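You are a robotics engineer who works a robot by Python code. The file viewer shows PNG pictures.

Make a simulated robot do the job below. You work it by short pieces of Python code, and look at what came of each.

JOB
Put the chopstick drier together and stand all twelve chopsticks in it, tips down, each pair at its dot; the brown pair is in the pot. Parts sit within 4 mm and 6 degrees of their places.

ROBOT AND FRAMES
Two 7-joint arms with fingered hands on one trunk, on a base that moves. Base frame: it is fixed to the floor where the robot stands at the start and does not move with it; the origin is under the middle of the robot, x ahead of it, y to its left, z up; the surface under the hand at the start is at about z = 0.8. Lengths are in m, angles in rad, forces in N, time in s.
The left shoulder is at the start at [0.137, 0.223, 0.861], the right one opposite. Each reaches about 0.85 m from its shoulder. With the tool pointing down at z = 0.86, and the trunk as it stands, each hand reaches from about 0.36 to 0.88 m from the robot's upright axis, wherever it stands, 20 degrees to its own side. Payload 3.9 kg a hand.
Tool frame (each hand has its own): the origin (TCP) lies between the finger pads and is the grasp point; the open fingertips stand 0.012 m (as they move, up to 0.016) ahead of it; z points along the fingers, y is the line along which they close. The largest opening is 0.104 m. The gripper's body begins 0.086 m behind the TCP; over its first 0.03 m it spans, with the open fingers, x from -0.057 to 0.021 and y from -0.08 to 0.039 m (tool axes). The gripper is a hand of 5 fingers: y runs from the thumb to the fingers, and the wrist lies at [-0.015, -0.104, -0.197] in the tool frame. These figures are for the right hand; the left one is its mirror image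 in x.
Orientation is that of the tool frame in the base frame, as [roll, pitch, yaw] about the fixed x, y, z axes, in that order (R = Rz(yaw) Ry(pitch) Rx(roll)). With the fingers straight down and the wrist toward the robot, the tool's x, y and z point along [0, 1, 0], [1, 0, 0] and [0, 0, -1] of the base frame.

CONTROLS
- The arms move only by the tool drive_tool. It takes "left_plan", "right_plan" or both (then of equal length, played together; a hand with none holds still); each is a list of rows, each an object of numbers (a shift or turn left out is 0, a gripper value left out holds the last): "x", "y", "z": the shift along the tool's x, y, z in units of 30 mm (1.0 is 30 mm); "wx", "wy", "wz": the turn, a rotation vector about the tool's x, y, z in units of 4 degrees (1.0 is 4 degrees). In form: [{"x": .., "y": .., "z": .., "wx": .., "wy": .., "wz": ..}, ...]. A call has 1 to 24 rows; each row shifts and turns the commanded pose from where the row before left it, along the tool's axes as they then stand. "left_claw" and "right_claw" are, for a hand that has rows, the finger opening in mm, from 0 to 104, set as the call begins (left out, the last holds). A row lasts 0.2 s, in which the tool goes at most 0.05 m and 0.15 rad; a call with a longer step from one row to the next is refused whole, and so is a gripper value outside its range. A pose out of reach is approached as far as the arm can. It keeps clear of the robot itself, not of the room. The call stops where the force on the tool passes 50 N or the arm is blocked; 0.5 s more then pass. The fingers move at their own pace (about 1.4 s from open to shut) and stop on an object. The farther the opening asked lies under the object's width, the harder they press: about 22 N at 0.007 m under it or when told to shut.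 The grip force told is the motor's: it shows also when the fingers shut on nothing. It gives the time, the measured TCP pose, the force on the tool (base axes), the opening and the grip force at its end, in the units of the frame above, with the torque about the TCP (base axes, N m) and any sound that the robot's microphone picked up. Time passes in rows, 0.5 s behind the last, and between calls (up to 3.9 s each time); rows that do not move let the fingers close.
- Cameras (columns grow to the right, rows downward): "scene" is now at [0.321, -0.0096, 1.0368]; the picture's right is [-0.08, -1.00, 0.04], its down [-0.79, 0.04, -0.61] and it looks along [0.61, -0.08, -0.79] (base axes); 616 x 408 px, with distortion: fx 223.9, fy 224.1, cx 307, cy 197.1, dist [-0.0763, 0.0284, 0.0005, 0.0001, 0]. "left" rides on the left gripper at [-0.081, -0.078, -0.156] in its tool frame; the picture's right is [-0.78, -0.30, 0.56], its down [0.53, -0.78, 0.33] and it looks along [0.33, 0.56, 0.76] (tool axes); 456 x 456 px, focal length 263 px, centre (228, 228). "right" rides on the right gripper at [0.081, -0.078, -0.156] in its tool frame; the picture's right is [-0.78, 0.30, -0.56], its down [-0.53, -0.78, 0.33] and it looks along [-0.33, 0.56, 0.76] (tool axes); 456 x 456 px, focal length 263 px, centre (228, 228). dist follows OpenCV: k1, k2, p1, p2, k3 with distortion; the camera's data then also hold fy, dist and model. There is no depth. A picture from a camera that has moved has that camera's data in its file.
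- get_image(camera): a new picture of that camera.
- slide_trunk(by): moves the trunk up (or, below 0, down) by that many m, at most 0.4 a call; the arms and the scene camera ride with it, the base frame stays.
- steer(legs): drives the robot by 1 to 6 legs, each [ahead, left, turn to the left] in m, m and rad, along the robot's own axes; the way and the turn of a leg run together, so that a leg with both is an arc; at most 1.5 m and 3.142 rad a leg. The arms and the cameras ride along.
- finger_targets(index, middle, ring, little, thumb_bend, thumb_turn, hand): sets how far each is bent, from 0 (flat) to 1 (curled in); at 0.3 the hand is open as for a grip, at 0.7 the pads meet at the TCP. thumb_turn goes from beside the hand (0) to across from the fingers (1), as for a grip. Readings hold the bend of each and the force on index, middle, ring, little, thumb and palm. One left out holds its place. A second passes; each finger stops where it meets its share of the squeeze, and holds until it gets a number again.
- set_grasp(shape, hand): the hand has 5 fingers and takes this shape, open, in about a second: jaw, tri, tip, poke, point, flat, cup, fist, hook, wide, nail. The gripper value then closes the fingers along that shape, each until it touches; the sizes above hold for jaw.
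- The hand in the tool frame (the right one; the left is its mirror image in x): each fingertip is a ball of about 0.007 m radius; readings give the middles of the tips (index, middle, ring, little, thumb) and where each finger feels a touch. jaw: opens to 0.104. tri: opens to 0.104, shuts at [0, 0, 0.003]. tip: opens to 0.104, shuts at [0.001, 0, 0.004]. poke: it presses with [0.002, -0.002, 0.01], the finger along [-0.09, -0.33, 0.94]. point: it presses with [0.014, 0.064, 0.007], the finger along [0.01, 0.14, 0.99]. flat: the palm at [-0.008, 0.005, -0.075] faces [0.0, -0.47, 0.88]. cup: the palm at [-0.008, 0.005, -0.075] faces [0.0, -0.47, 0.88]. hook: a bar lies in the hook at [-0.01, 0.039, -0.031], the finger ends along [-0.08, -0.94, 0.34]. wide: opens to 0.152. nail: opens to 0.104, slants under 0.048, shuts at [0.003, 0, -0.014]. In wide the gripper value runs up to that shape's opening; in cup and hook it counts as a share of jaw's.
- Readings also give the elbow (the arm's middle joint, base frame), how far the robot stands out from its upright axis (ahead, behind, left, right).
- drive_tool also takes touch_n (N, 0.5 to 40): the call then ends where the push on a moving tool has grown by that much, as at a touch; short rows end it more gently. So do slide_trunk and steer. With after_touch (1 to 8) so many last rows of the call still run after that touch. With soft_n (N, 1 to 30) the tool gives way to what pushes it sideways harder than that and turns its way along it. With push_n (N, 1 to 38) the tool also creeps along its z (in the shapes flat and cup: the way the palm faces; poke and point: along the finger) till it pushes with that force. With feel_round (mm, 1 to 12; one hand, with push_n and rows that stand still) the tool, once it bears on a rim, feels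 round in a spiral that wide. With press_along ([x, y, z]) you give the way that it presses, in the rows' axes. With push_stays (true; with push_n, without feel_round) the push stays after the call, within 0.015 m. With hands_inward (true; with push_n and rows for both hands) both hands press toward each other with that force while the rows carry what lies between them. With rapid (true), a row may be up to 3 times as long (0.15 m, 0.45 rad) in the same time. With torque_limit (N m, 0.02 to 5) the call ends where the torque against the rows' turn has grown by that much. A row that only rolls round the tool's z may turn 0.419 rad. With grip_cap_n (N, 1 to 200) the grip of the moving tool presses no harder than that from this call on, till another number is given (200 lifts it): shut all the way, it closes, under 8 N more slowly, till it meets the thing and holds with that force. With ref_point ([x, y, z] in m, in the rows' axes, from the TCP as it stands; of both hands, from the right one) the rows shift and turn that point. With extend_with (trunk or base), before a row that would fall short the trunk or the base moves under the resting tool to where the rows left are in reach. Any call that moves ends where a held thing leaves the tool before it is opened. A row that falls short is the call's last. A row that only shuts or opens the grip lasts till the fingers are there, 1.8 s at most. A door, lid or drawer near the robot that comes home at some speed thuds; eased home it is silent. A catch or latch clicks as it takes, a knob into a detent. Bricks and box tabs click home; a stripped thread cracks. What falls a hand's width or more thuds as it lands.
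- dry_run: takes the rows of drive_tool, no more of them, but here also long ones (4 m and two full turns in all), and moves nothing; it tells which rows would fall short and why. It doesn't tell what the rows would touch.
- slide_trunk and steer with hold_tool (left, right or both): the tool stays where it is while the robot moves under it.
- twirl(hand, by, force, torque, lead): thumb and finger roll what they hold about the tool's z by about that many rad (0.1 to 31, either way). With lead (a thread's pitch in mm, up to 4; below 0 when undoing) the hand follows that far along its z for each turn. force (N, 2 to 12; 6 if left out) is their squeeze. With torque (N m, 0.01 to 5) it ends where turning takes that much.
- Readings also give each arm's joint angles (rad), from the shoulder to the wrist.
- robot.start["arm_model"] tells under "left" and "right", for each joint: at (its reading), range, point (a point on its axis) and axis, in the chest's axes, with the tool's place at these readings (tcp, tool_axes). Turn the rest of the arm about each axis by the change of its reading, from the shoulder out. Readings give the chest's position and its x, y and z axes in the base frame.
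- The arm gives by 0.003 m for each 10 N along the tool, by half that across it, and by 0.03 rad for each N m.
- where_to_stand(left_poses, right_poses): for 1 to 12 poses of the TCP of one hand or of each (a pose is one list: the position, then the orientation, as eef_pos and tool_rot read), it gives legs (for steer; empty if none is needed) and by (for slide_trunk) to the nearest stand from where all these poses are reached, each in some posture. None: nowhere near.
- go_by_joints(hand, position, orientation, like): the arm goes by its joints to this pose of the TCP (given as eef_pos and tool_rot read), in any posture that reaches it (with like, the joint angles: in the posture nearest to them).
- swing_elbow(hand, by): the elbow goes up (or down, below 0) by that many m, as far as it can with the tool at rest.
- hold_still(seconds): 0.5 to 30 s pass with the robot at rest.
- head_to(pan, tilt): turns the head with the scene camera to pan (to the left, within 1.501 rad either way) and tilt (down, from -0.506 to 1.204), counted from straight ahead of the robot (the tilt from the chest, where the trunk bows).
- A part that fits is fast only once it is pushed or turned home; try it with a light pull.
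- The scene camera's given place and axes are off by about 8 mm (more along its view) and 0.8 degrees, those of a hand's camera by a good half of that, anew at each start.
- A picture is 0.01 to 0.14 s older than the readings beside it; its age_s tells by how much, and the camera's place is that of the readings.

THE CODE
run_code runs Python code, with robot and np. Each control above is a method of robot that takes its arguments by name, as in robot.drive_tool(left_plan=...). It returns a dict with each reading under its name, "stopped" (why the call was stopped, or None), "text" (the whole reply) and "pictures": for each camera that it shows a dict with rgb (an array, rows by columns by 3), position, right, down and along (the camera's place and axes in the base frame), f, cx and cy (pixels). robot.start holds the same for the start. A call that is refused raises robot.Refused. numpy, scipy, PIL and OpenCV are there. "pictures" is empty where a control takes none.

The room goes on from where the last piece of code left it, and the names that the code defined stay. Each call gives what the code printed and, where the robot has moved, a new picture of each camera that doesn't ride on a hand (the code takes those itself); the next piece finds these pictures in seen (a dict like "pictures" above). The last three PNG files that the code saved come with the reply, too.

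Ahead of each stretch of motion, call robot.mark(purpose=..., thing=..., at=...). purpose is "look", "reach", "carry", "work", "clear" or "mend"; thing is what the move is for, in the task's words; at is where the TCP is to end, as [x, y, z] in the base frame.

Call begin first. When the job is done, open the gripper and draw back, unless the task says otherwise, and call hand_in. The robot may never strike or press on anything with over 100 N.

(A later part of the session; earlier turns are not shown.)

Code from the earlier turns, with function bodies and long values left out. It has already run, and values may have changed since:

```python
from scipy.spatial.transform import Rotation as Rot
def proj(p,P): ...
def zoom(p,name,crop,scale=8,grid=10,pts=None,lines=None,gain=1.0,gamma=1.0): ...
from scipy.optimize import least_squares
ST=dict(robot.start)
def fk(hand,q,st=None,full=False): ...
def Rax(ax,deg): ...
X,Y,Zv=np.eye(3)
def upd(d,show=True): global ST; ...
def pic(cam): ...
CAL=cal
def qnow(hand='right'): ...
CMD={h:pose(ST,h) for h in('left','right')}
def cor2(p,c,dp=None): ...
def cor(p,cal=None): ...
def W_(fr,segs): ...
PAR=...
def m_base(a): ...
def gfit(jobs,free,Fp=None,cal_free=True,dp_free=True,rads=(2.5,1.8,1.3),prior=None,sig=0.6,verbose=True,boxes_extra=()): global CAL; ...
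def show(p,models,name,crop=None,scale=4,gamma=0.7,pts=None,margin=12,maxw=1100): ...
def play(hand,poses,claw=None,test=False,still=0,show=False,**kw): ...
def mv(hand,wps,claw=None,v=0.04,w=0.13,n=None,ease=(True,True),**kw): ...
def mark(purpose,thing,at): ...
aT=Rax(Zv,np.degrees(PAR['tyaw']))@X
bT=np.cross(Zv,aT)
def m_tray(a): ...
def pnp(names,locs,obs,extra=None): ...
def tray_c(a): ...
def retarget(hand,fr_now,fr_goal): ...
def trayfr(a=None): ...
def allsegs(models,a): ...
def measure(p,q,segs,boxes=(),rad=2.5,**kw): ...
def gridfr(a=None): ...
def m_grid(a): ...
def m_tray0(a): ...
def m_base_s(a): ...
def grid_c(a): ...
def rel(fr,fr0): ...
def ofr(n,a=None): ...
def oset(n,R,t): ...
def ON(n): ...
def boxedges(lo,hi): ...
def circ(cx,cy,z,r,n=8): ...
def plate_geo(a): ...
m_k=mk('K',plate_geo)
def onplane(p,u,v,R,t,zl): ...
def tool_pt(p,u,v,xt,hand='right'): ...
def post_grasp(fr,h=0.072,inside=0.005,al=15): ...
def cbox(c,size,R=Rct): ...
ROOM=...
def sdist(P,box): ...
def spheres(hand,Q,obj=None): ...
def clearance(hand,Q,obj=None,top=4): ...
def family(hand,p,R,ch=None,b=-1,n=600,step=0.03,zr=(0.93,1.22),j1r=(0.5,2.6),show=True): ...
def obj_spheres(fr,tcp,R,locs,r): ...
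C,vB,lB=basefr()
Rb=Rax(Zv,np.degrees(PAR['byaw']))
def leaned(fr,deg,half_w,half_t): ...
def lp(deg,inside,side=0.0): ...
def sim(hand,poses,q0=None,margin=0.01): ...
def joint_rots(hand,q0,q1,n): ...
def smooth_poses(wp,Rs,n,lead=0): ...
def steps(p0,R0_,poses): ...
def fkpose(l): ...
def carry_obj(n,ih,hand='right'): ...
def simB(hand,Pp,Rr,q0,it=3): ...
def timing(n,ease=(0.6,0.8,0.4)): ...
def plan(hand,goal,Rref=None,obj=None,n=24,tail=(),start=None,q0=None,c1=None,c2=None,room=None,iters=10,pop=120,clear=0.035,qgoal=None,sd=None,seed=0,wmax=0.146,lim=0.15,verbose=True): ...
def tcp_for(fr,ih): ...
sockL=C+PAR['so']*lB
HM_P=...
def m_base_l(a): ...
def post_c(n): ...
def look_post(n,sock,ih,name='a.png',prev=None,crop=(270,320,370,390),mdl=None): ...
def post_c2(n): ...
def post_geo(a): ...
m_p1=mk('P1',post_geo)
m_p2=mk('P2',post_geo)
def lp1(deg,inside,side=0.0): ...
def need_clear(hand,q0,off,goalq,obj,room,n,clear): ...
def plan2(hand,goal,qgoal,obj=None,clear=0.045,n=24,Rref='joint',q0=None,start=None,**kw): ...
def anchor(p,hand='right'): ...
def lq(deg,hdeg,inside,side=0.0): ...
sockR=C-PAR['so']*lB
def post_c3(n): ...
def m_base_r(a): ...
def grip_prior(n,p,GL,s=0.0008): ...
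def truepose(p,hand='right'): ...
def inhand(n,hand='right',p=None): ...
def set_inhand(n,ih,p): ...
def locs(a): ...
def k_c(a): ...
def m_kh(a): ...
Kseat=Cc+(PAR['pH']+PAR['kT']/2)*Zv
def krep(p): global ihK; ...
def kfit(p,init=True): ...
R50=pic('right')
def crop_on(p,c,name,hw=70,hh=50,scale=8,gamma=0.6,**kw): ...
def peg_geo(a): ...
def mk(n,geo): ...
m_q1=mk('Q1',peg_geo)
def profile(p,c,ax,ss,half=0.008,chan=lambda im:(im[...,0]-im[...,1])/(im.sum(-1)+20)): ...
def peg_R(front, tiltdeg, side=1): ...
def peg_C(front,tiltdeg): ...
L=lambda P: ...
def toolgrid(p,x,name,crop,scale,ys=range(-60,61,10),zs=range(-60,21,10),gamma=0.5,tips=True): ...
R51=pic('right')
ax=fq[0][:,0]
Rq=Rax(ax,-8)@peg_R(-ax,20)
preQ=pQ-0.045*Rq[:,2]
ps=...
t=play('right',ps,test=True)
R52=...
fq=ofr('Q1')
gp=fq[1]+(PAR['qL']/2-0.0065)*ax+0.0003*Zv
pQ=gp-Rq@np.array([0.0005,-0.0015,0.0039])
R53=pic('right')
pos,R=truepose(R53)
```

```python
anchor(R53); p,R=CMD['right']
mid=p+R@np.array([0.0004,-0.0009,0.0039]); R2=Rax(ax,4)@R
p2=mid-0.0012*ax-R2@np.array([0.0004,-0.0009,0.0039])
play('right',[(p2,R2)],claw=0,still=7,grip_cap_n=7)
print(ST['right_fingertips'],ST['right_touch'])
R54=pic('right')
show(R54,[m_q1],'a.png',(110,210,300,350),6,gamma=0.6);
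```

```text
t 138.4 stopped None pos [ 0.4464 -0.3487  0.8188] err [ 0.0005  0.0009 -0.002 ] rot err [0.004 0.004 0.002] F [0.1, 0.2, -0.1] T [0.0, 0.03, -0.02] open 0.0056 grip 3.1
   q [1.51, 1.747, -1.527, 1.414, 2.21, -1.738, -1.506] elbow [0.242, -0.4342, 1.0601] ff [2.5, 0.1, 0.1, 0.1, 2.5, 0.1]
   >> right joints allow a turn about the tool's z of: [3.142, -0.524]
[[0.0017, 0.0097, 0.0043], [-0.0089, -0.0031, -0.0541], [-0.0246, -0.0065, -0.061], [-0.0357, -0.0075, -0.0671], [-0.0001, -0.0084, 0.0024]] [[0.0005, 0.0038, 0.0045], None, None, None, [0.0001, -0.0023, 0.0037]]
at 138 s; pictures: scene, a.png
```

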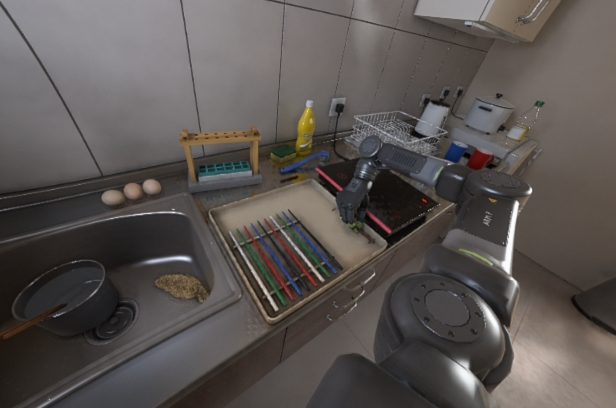

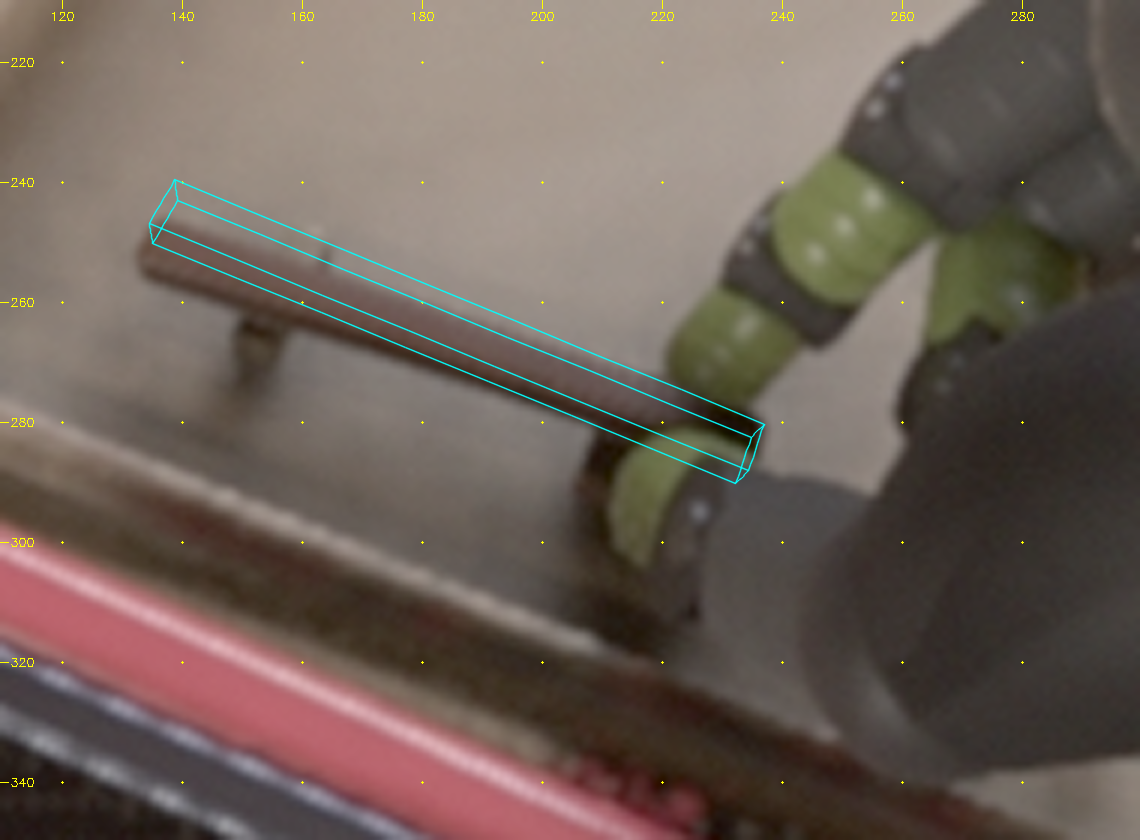

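```python
Q1rest=ofr('Q1')
oset('Q1',Rax(Zv,4)@Q1rest[0],gp-0.031*(Rax(Zv,4)@ax)+0.001*bT)
gfit([(R54,[m_q1])],['Q1x','Q1y','Q1yaw'],cal_free=False,dp_free=False,rads=(3,2,1.3))
ihQ=inhand('Q1',p=R54); print(ihQ); anchor(R54)
RQg=np.array([-vB,-Zv,-lB]).T
def holefr(n):
    R,t=ofr(n); return t+R@np.array([0,0,PAR['pH']+PAR['phz']])
plate_top=lambda P:(ofr('K')[1]+ofr('K')[0]@np.array([0,(P-ofr('K')[1])@lB,PAR['kT']/2]))[2]
HL=holefr('P2'); HR=holefr('P1'); print(HL,HR,plate_top(HL),plate_top(HR))
tipgoal=HL-(0.0157+0.022)*vB+0.004*Zv
g=tcp_for((RQg,tipgoal-PAR['qL']/2*vB),ihQ); print(g)
Qs,E=family('right',g[0],g[1],step=0.03)
objQ=[list(ihQ[1]+ihQ[0]@np.array([x,0,0]))+[0.005] for x in(-0.034,-0.01,0.015)]
qg=Qs[np.argmin(np.abs(E[:,2]-1.06))]
p0,R0=CMD['right']; lift=[(p0+dz*Zv,R0) for dz in(0.003,0.011,0.024)]
Q,_=sim('right',[(p-(p0-fk('right',qnow('right'))[0]),R) for p,R in lift]); print(Q[-1])
ps=plan2('right',g,qg,objQ,clear=0.04,n=29,q0=Q[-1],start=lift[-1],c1=np.array([0.05,0.05,0.08]),c2=np.array([-0.12,-0.02,0.0]),tail=[(g[0]+0.03*vB,g[1]),(g[0]+0.06*vB,g[1])],iters=16)
print(plan.last[4][::3].round(2))
```

```text
Q1x=0.4144(0.2) Q1y=-0.3569(0.1) Q1yaw=0.0120(3.4)
edges n/median|r| [(79, 0.22)]
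(array([[-0.9335,  0.0962,  0.3453],
       [ 0.0777,  0.9947, -0.0672],
       [-0.35  , -0.0359, -0.9361]]), array([ 0.0297, -0.0017,  0.0135]))
[0.818  0.0383 0.9703] [ 0.8008 -0.1607  0.9709] 0.9663814791729918 0.9656663005361341
(array([0.7108, 0.0447, 0.9751]), array([[ 0.9027, -0.072 ,  0.4242],
       [-0.4193,  0.0733,  0.9049],
       [-0.0962, -0.9947,  0.0359]]))
       [ 1.04  0.92 -0.39  1.53  1.54 -1.24  2.77] [ 0.4  -0.28  0.93]
       [ 1.15  1.03 -0.63  1.53  1.68 -1.1   2.76] [ 0.4  -0.31  0.96]
       [ 1.34  1.12 -0.94  1.53  1.83 -0.97  2.73] [ 0.4  -0.32  1.  ]
       [ 1.6   1.17 -1.3   1.53  1.98 -0.85  2.68] [ 0.39 -0.33  1.03]
       [ 1.87  1.18 -1.67  1.53  2.14 -0.75  2.61] [ 0.39 -0.33  1.06]
       [ 2.12  1.15 -2.01  1.53  2.33 -0.66  2.5 ] [ 0.39 -0.33  1.1 ]
       [ 2.32  1.1  -2.31  1.53  2.56 -0.59  2.35] [ 0.39 -0.32  1.13]
[ 1.5348  1.7539 -1.4714  1.4197  2.2013 -1.8055 -1.4564]
cost 0.98 {'err': 0.0, 'margin': 0.153, 'dp': 0.036, 'dw': 0.142, 'dq': 0.221, 'length': 0.497, 'turn': 3.477, 'clear': 0.008} q end [ 1.82  1.03 -1.61  1.21  2.26 -0.86  2.41] x [ 0.18  0.3   0.08 -0.07 -0.05 -0.04  0.22  0.15 -0.28 -0.  ]
   tcp [[0.46, -0.33, 0.85], [0.52, -0.22, 0.88], [0.57, -0.14, 0.9], [0.61, -0.08, 0.92], [0.64, -0.03, 0.93], [0.66, 0.0, 0.95], [0.69, 0.03, 0.96], [0.71, 0.04, 0.98]] elbow z [1.06 1.04 1.04 1.03 1.03 1.03 1.03 1.04 1.05 1.06 1.06] [(0.008, 'postL', 'obj0', 28), (0.009, 'counter', 'hand0', 0), (0.011, 'plate', 'obj0', 28)]
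[[ 1.54  1.7  -1.45  1.42  2.19 -1.81 -1.34]
 [ 1.57  1.44 -1.38  1.31  2.18 -1.85 -0.84]
 [ 1.61  1.24 -1.39  1.11  2.24 -1.85 -0.47]
 [ 1.61  1.13 -1.39  0.99  2.34 -1.76 -0.15]
 [ 1.59  1.14 -1.38  1.03  2.44 -1.56  0.18]
 [ 1.56  1.21 -1.39  1.2   2.5  -1.26  0.52]
 [ 1.57  1.28 -1.44  1.4   2.47 -0.95  0.94]
 [ 1.66  1.31 -1.53  1.56  2.3  -0.72  1.51]
 [ 1.79  1.27 -1.63  1.62  2.09 -0.66  2.15]
 [ 1.86  1.19 -1.67  1.55  2.12 -0.73  2.57]
 [ 1.82  1.03 -1.61  1.21  2.26 -0.86  2.41]]
at 138 s; pictures: none, as the robot has not moved
```

```python
full=lift+ps
for p,R in full[-10::2]: print((Rb.T@(p+R@(ihQ[1]-0.037*ihQ[0][:,0])-HL)*1e3).round(0),(Rb.T@(p-HL)*1e3).round(0))
t=play('right',full[:24],test=True)
if 'every' in t:
    mark('carry','first peg',g[0]+0.06*vB)
    play('right',full[:10])
    R55=pic('right'); print(ST['right_fingertips'],ST['right_touch'])
    set_inhand('Q1',ihQ,R55)
    show(R55,[m_q1],'a.png',(110,210,300,350),6,gamma=0.6);
```

```text
[-125.  -13.   19.] [-156.  -55.  -27.]
[-99.  -6.  20.] [-144.  -40.  -20.]
[-75.  -4.  18.] [-133.  -27.  -12.]
[-55.  -2.  13.] [-122.  -15.   -5.]
[-41.  -1.   6.] [-110.   -5.    3.]
24 rows: every row is in reach
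t 141.1 stopped None pos [ 0.5489 -0.1749  0.8912] err [0.0004 0.0025 0.0016] rot err [ 0.005  0.002 -0.001] F [0.0, 0.1, 0.1] T [0.02, -0.03, -0.02] open 0.0056 grip 3.4
   q [1.71, 1.244, -1.546, 1.124, 2.293, -1.81, -0.496] elbow [0.3792, -0.3449, 1.0475] ff [2.5, 0.0, 0.1, 0.1, 2.4, 0.0]
   >> right joints allow a turn about the tool's z of: [2.443, -0.349]
[[0.0011, 0.0082, 0.0037], [-0.0089, -0.0031, -0.0541], [-0.0246, -0.0065, -0.061], [-0.0357, -0.0075, -0.0671], [-0.0001, -0.0084, 0.0024]] [[0.0004, 0.0041, 0.0042], None, None, None, [0.0006, -0.0028, 0.0024]]
at 141 s; pictures: scene, a.png
```

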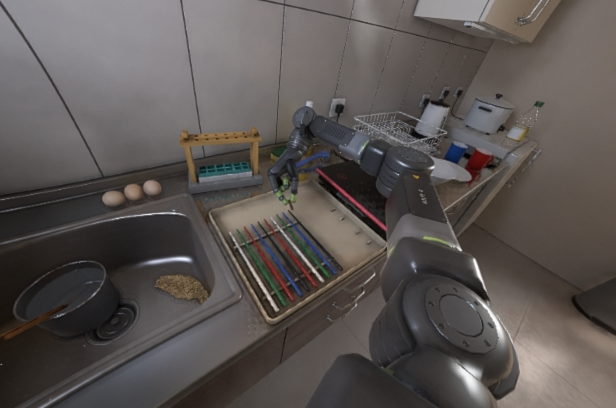

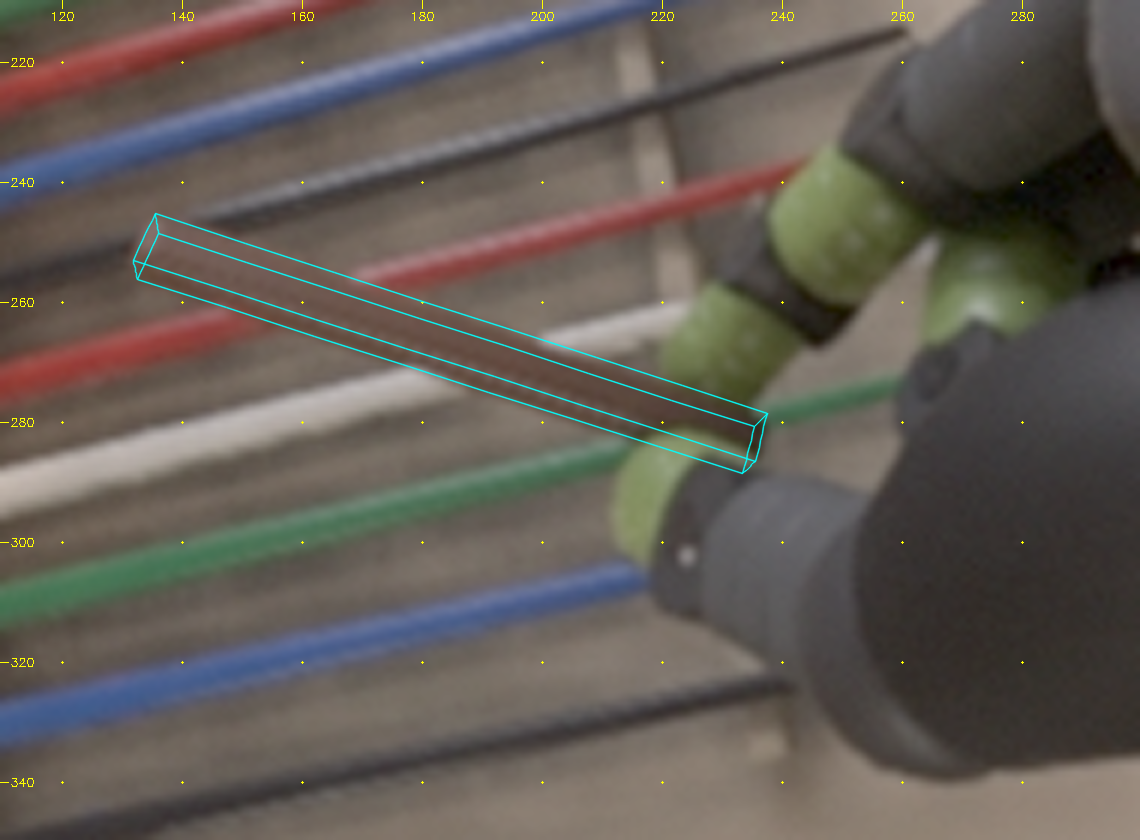

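```python
t=play('right',full[10:],test=True)
if 'every' in t:
    play('right',full[10:])
    R56=pic('right'); S56=pic('scene'); print(ST['right_fingertips'],ST['right_touch'])
    set_inhand('Q1',ihQ,R56)
    show(R56,[m_q1,m_p2,m_k,m_kh],'a.png',(20,150,300,350),4,gamma=0.6);
    show(S56,[m_q1,m_p2,m_k],'b.png',(170,120,230,170),18);
    zoom(cor(R56),'c.png',(70,200,180,290),10,grid=10,gamma=0.6);
```

```text
22 rows: every row is in reach
t 145.9 stopped None pos [0.7099 0.046  0.9768] err [-0.0009  0.0013  0.0017] rot err [-0.002 -0.001  0.001] F [0.2, 0.3, -0.8] T [0.01, -0.04, 0.03] open 0.0047 grip 3.4
   q [1.99, 1.178, -1.829, 1.546, 2.211, -0.705, 2.571] elbow [0.3896, -0.3322, 1.0777] ff [2.4, 0.1, 0.1, 0.1, 2.4, 0.1]
   >> right joints allow a turn about the tool's z of: [1.222, -0.698]
[[0.0011, 0.0082, 0.0037], [-0.0083, -0.0042, -0.0539], [-0.0246, -0.0065, -0.061], [-0.0357, -0.0075, -0.0671], [-0.0001, -0.0084, 0.0024]] [[0.0008, 0.0034, 0.0038], None, None, None, [0.0011, -0.0028, 0.0029]]
at 146 s; pictures: scene, a.png, b.png, c.png
```

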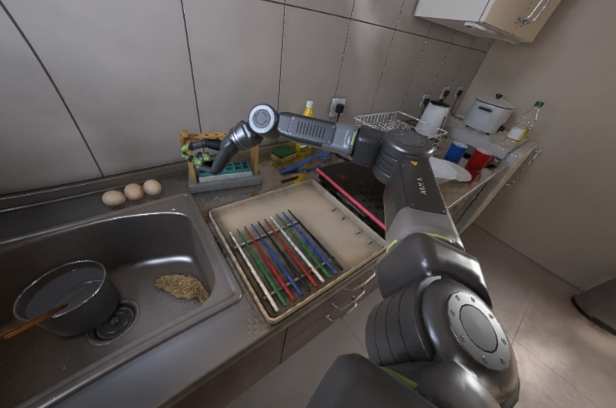

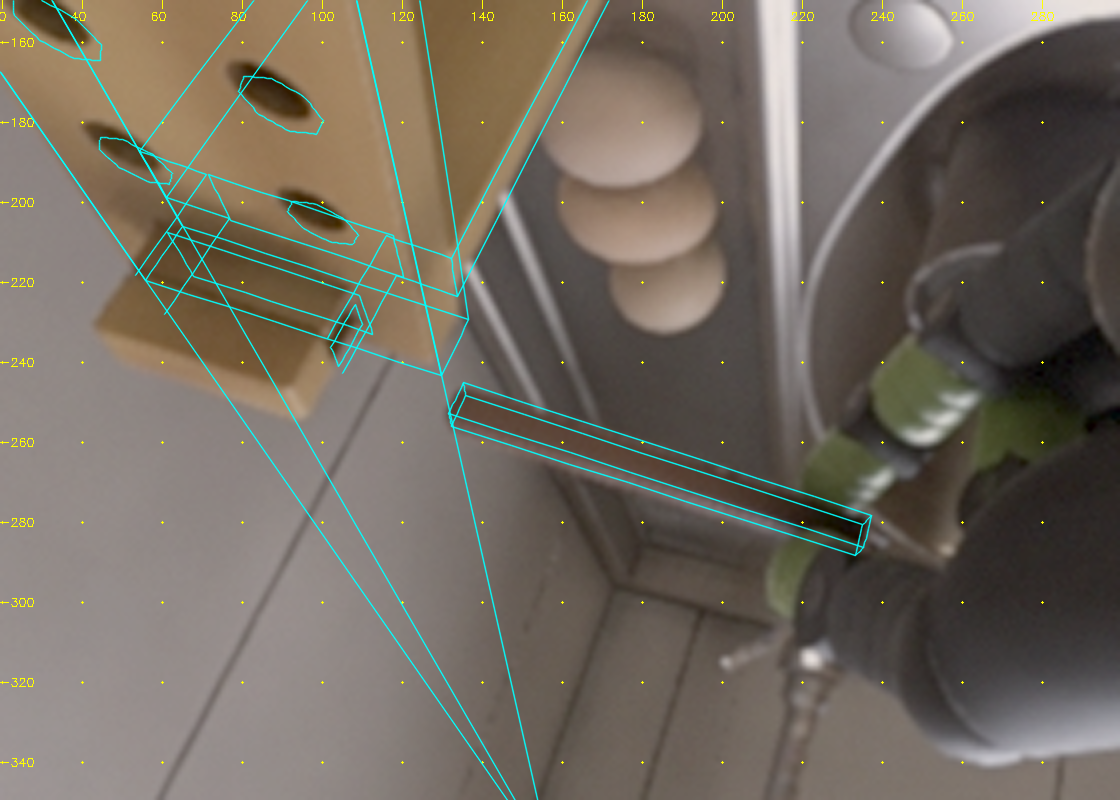

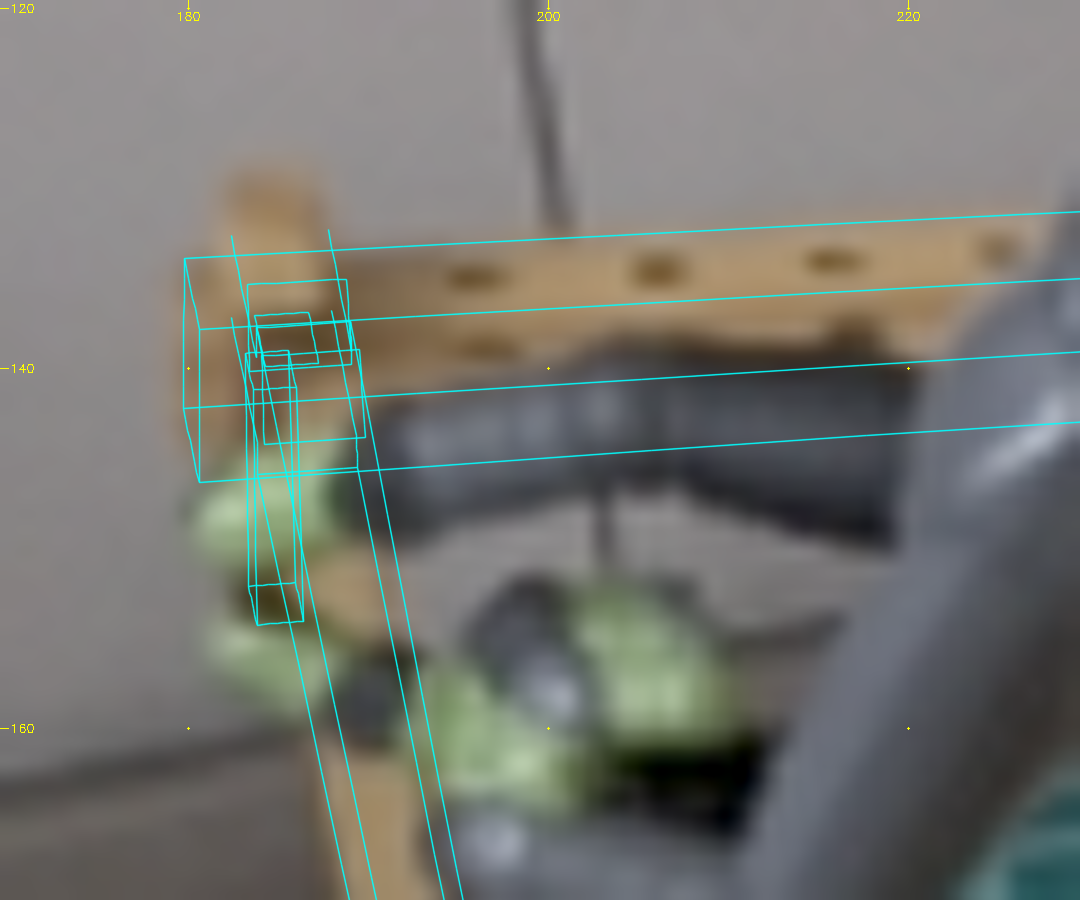

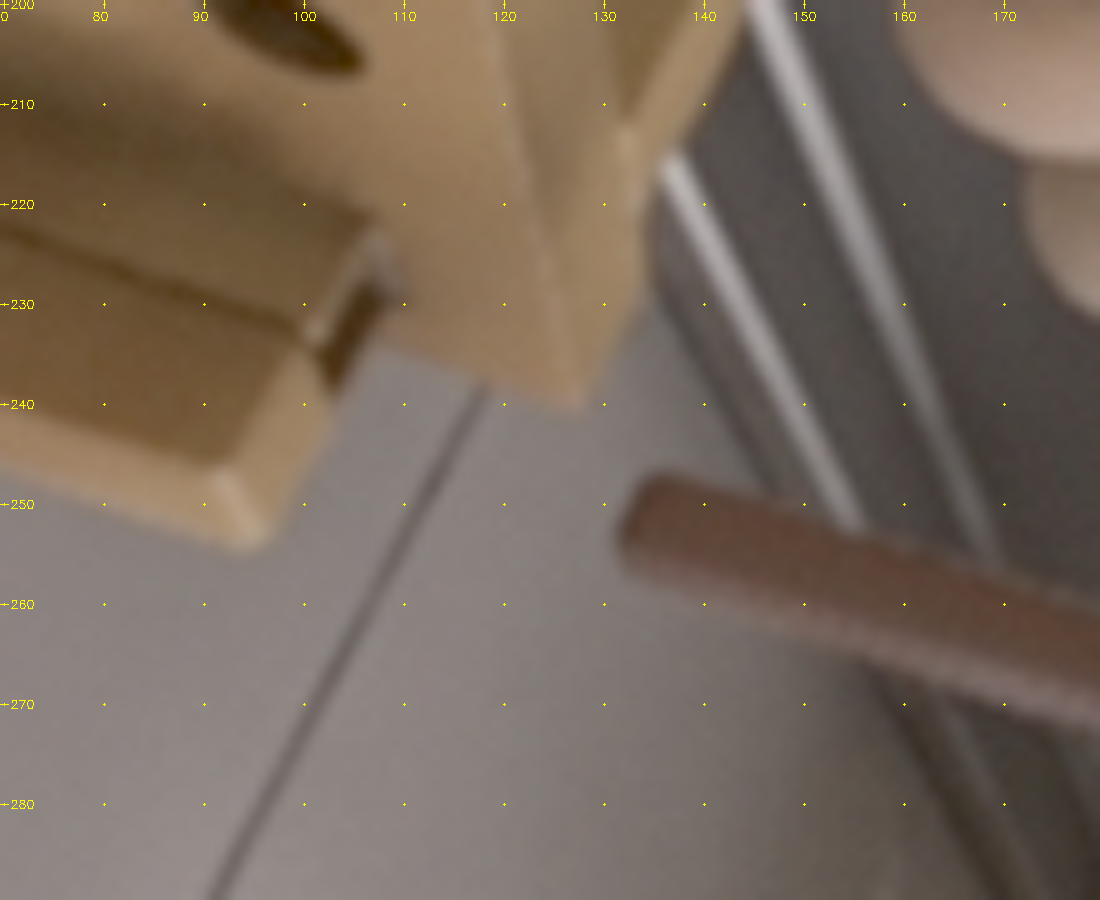

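```python
def m_kl(a,s=1):
    fr=ofr('K',a); w,L,t=a['kW']/2,a['kL']/2,a['kT']/2; y0=0.0
    seg=[((x,s*y0,z),(x,s*L,z)) for x,z in((-w,t),(w,t),(-w,-t))]+[((-w,s*L,t),(w,s*L,t)),((-w,s*L,t),(-w,s*L,-t))]
    th=np.linspace(0,2*np.pi,9); r=a['kr']/np.cos(np.pi/8)**0.66
    for i in range(3):
        for j in(-1,1):
            c=np.array([j*a['kR']/2,s*(i+0.5)*a['kP'],t]); P=c+np.stack([r*np.cos(th),r*np.sin(th),0*th],1); seg+=[(P[k],P[k+1]) for k in range(8)]
    return W_(fr,seg),[(fr,(-w,-L,-t),(w,L,t))]
def m_kr(a): return m_kl(a,-1)
R56['masks']=[]
R56['dp']=np.zeros(6)
# initial guess from two picked points
def dp_init(p,obs):
    def res(x):
        q=cor2(p,CAL[p['cam']],x); return np.concatenate([proj(q,P)[0]-uv for P,uv in obs]+[x/np.array([.002]*3+[.003]*3)*0.5])
    p['dp']=least_squares(res,np.zeros(6),x_scale=0.001).x; print(p['dp']*1e3)
fk_=ofr('K'); KP=lambda x,y,z: ofr('K')[1]+ofr('K')[0]@np.array([x,y,z])
dp_init(R56,[(KP(-0.0277,0.116,0.0062),(127,241.5)),(KP(-0.014,0.070,0.0062),(97.5,202)),(KP(-0.014,0.042,0.0062),(86.5,172)),(KP(0.014,0.070,0.0062),(50,186.5))])
gfit([(R56,[m_kl,m_p2,m_grid])],['P2roll','P2pitch'],cal_free=False,rads=(2,1.5,1.3))
set_inhand('Q1',ihQ,R56)
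def pin_prior(n,p,loc,s=0.0005):
    def f(a,P=None):
        Rn,tn=ofr(n,a); pos,R=truepose(p); tp=p['st']['right_touch']; g=(np.array(tp[0])+np.array(tp[4]))/2
        return list((Rn.T@(pos+R@g-tn)-loc)/s)
    return f
locQ=ihQ[0].T@(np.array([0.0005,0.0005,0.0036])-ihQ[1]); print(locQ)
gfit([(R56,[m_q1])],['Q1x','Q1y','Q1z','Q1pitch','Q1roll'],cal_free=False,dp_free=False,prior=lambda a,P:pin_prior('Q1',R56,locQ,0.001)(a)+[(lambda f:(Rb.T@(f[1]-0.037*f[0][:,0]-tip0))[1]/0.0005)(ofr('Q1',a))],rads=(2,1.5)) if (tip0:=ofr('Q1')[1]-0.037*ofr('Q1')[0][:,0]) is not None else None
def qrep(n,post):
    f=ofr(n); H=holefr(post); H[2]=plate_top(H)+0.003
    print('tip',(Rb.T@(f[1]-PAR['qL']/2*f[0][:,0]-H)*1e3).round(1),'rear',(Rb.T@(f[1]+PAR['qL']/2*f[0][:,0]-H)*1e3).round(1),'rot',np.degrees(Rb.T@Rot.from_matrix(f[0]@RQg.T).as_rotvec()).round(1))
qrep('Q1','P2'); print(rel(ofr('P2'),(Rb,sockL)))
show(R56,[m_q1,m_p2,m_kl],'a.png',(20,150,260,310),5,gamma=0.6);
gfit([(S56,[m_base,m_grid,m_kl])],[],cal_free=False)
show(S56,[m_q1],'b.png',(175,127,197,160),30);zoom(cor(S56),'c.png',(175,127,197,160),30,grid=0);
```

```text
[-1.706   1.0023  0.8715 -0.9689 -0.0124  1.4173]
P2roll=0.0225(5.2) P2pitch=-0.0147(2.5)
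edges n/median|r| [(450, 0.28)]
dp [[-1.9, 0.6, 1.3, -3.0, -1.6, 1.7]]
[ 0.0309 -0.0003 -0.001 ]
Q1x=0.7423(0.2) Q1y=0.0462(0.4) Q1z=0.9772(0.2) Q1pitch=-0.0110(3.8) Q1roll=0.0967(24.5)
edges n/median|r| [(77, 0.17)]
tip [-36.4   5.7   8.1] rear [-110.7    5.5    7.6] rot [ 5.3 -0.4  0.1]
(array([0.    , 0.    , 0.0015]), array([ 1.3544, -0.7335,  0.0095]))

edges n/median|r| [(173, 0.33)]
dp [[-0.1, -0.2, 0.1, 0.0, -0.2, -0.6]]
at 146 s; pictures: a.png, b.png, c.png
```

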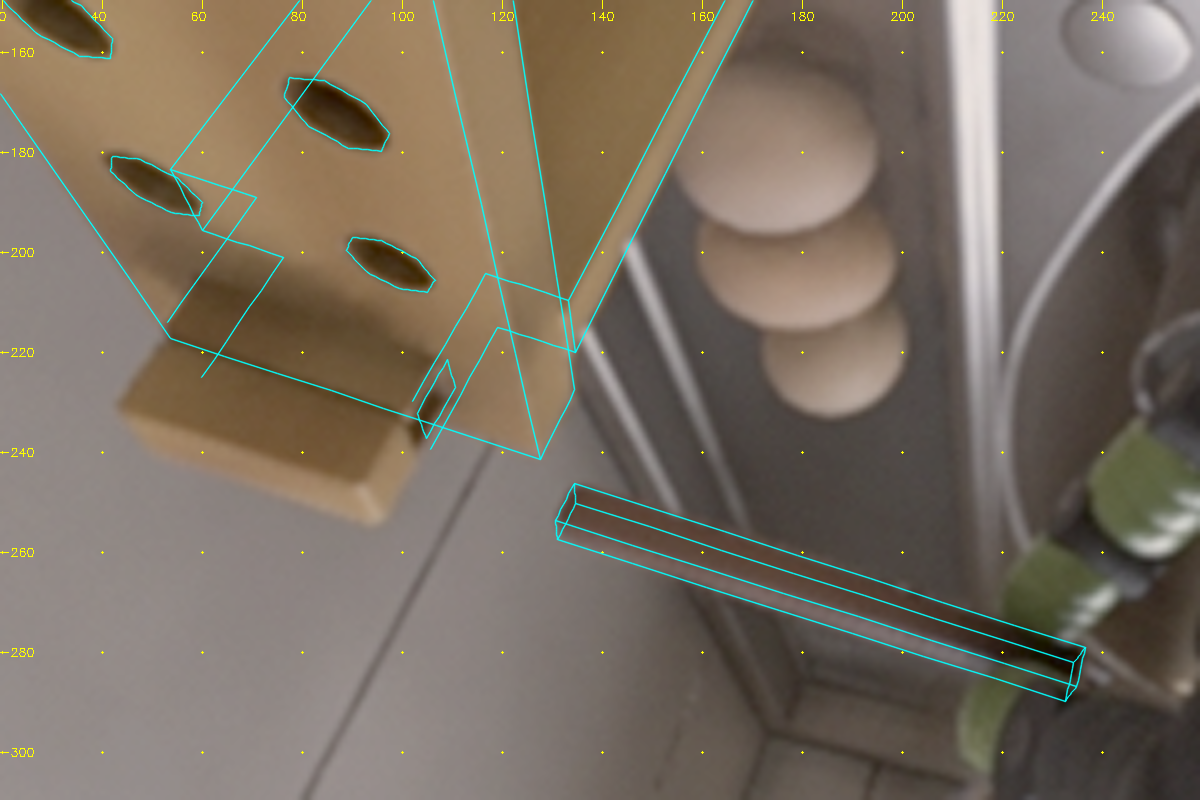

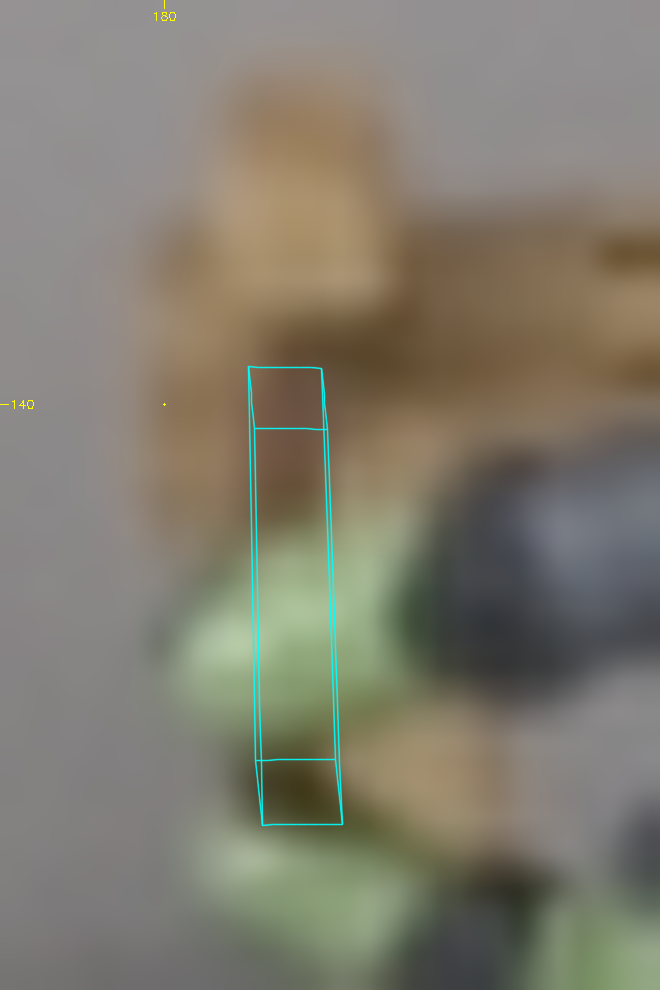

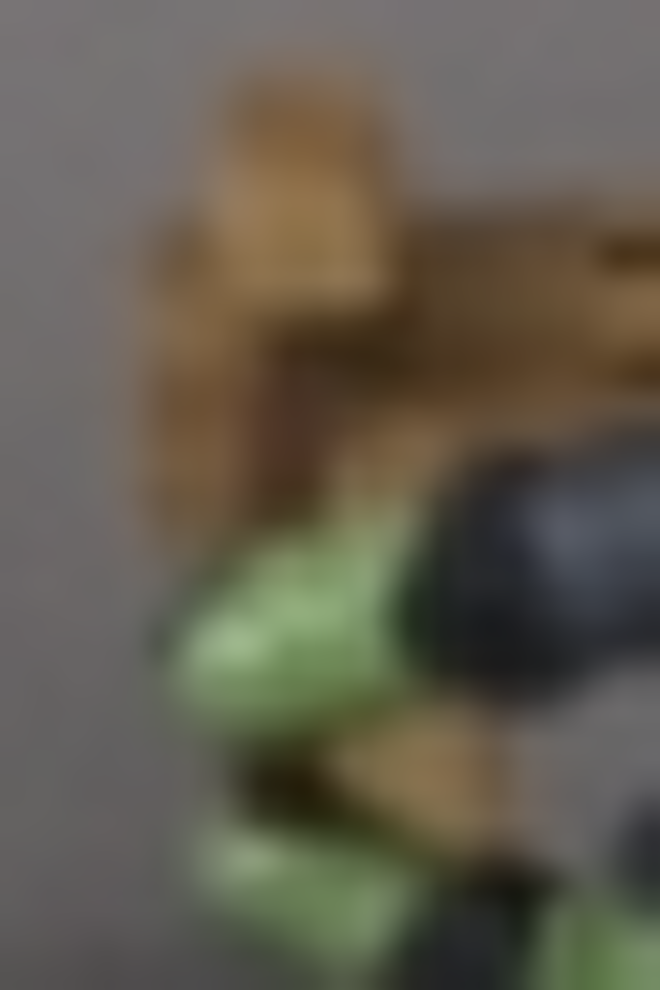

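```python
def tie_posts():
    for n,s,sk in(('P2',1,sockL),('P1',-1,sockR)):
        top=KP(0,s*0.0993,-PAR['kT']/2); z=top-sk; z/=np.linalg.norm(z); x=vB-z*(vB@z); x/=np.linalg.norm(x)
        oset(n,np.array([x,np.cross(z,x),z]).T,top-PAR['pH']*z)
tie_posts()
gfit([(R56,[m_kl,m_p2,m_grid])],[],cal_free=False,rads=(1.5,1.3))
ihQ1=None
set_inhand('Q1',ihQ,R56); tip0=ofr('Q1')[1]-0.037*ofr('Q1')[0][:,0]
gfit([(R56,[m_q1])],['Q1x','Q1y','Q1z','Q1pitch','Q1roll'],cal_free=False,dp_free=False,prior=lambda a,P:pin_prior('Q1',R56,locQ,0.001)(a)+[(lambda f:(Rb.T@(f[1]-0.037*f[0][:,0]-tip0))[1]/0.0005)(ofr('Q1',a))],rads=(2,1.5))
qrep('Q1','P2')
show(R56,[m_q1,m_p2,m_kl],'a.png',(40,180,150,270),10,gamma=0.6);
show(S56,[m_q1,m_p2],'b.png',(175,127,197,160),30);
```

```text
edges n/median|r| [(455, 0.32)]
dp [[-1.7, 0.6, 1.3, -2.9, -0.8, 1.3]]
Q1x=0.7425(0.2) Q1y=0.0463(0.4) Q1z=0.9772(0.2) Q1pitch=-0.0110(3.8) Q1roll=0.0968(24.5)
edges n/median|r| [(77, 0.17)]
tip [-37.4   3.2   8.1] rear [-111.7    3.1    7.6] rot [ 5.3 -0.4  0.1]
at 146 s; pictures: a.png, b.png
```

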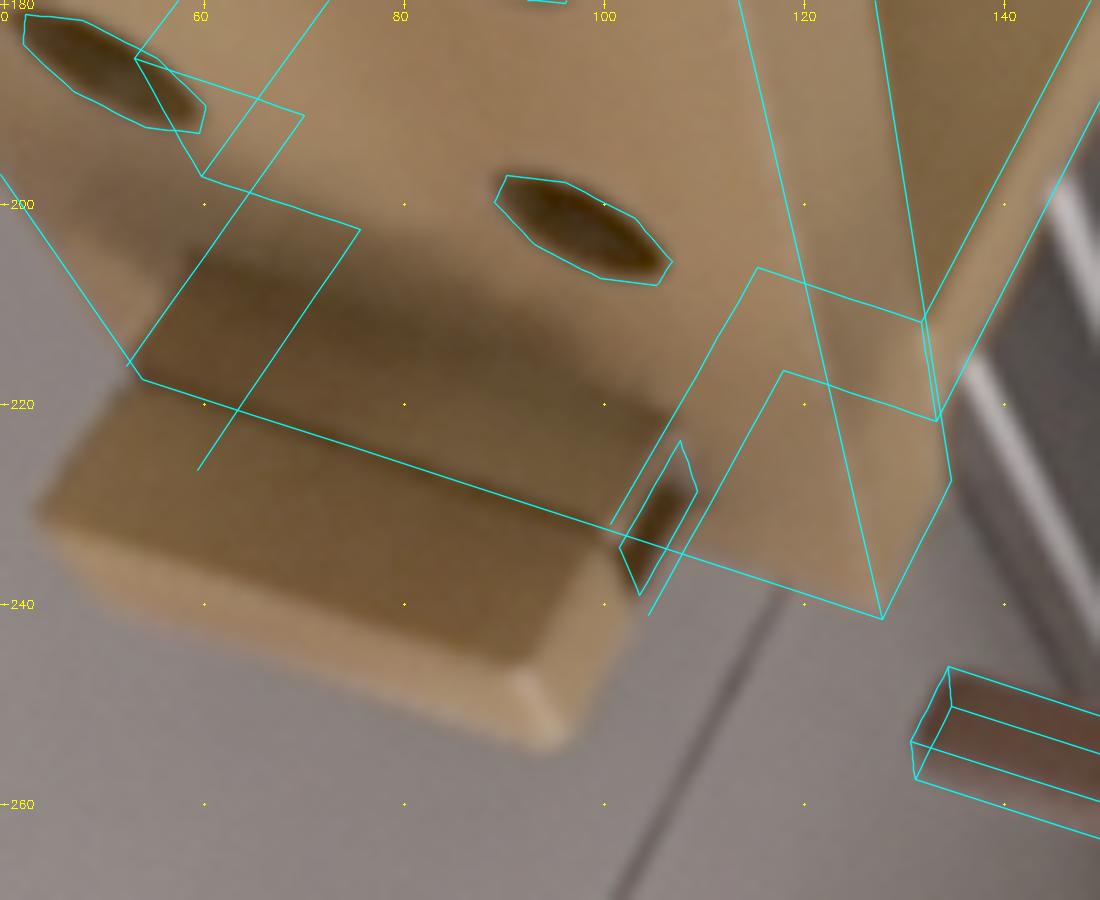

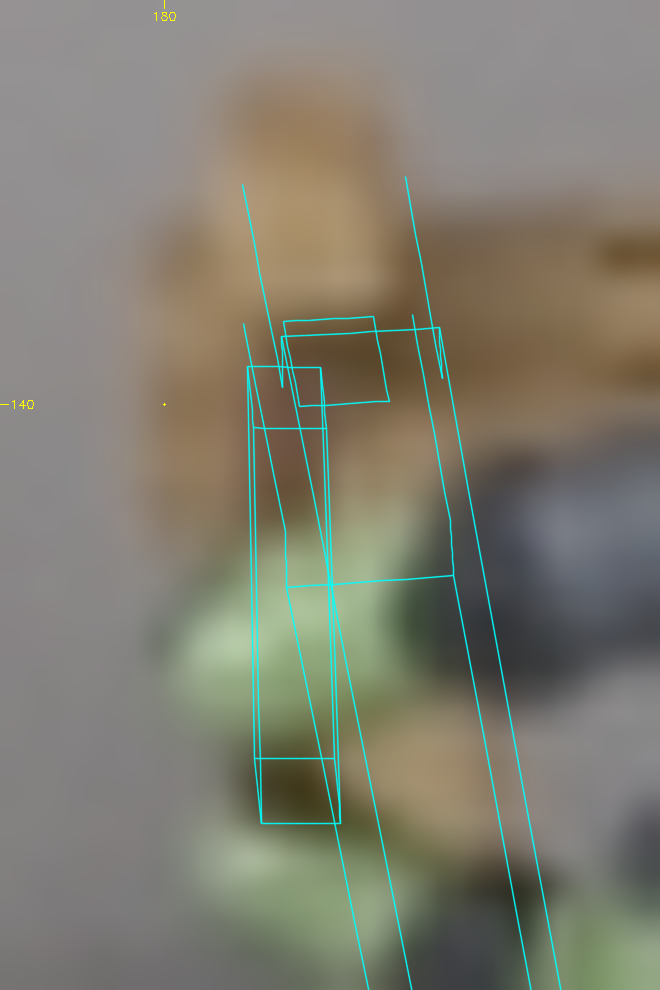

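```python
ihQ=inhand('Q1',p=R56)
H=holefr('P2')+0.0005*lB; H[2]=plate_top(H)+0.003
goal=lambda dx,dz,dy=0.0:(RQg,H+(dx-PAR['qL']/2)*vB+dz*Zv+dy*lB)
g1=retarget('right',ofr('Q1'),goal(-0.030,0.003)); g2=retarget('right',ofr('Q1'),goal(-0.019,0.0011))
mv('right',[g1,g2],v=0.006,w=0.04)
R57=pic('right'); S57=pic('scene'); print(ST['right_fingertips'],ST['right_touch'])
R57['dp']=R56['dp'].copy()
gfit([(R57,[m_kl,m_p2,m_grid])],[],cal_free=False,rads=(3,2,1.3))
set_inhand('Q1',ihQ,R57); qrep('Q1','P2')
show(R57,[m_q1,m_p2,m_kl],'a.png',(70,200,180,290),10,gamma=0.6);
zoom(cor(R57),'b.png',(105,225,165,275),18,grid=0,gamma=0.6);
zoom(cor(S57),'c.png',(175,127,197,160),30,grid=0);
```

```text
t 147.8 stopped None pos [0.7278 0.042  0.9685] err [-0.0011  0.0016 -0.0004] rot err [ 0.001 -0.004  0.002] F [0.5, 0.2, 0.1] T [-0.02, 0.01, -0.02] open 0.0046 grip 2.6
   q [2.004, 1.117, -1.84, 1.447, 2.173, -0.792, 2.576] elbow [0.4067, -0.3176, 1.0873] ff [2.7, 0.0, 0.0, 0.0, 2.5, 0.0]
   >> right joints allow a turn about the tool's z of: [1.222, -2.269]
[[0.0011, 0.0082, 0.0037], [-0.0083, -0.0042, -0.0539], [-0.0246, -0.0065, -0.061], [-0.0357, -0.0075, -0.0671], [-0.0001, -0.0084, 0.0024]] [[0.001, 0.0043, 0.0036], None, None, None, [0.0009, -0.0034, 0.0035]]

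edges n/median|r| [(429, 0.28)]
dp [[-0.2, 1.9, 1.7, -3.9, -3.5, 2.0]]
tip [-18.6   1.7   0.1] rear [-92.9   1.4  -0.2] rot [ 0.2 -0.2  0.2]
at 148 s; pictures: scene, a.png, b.png, c.png
```

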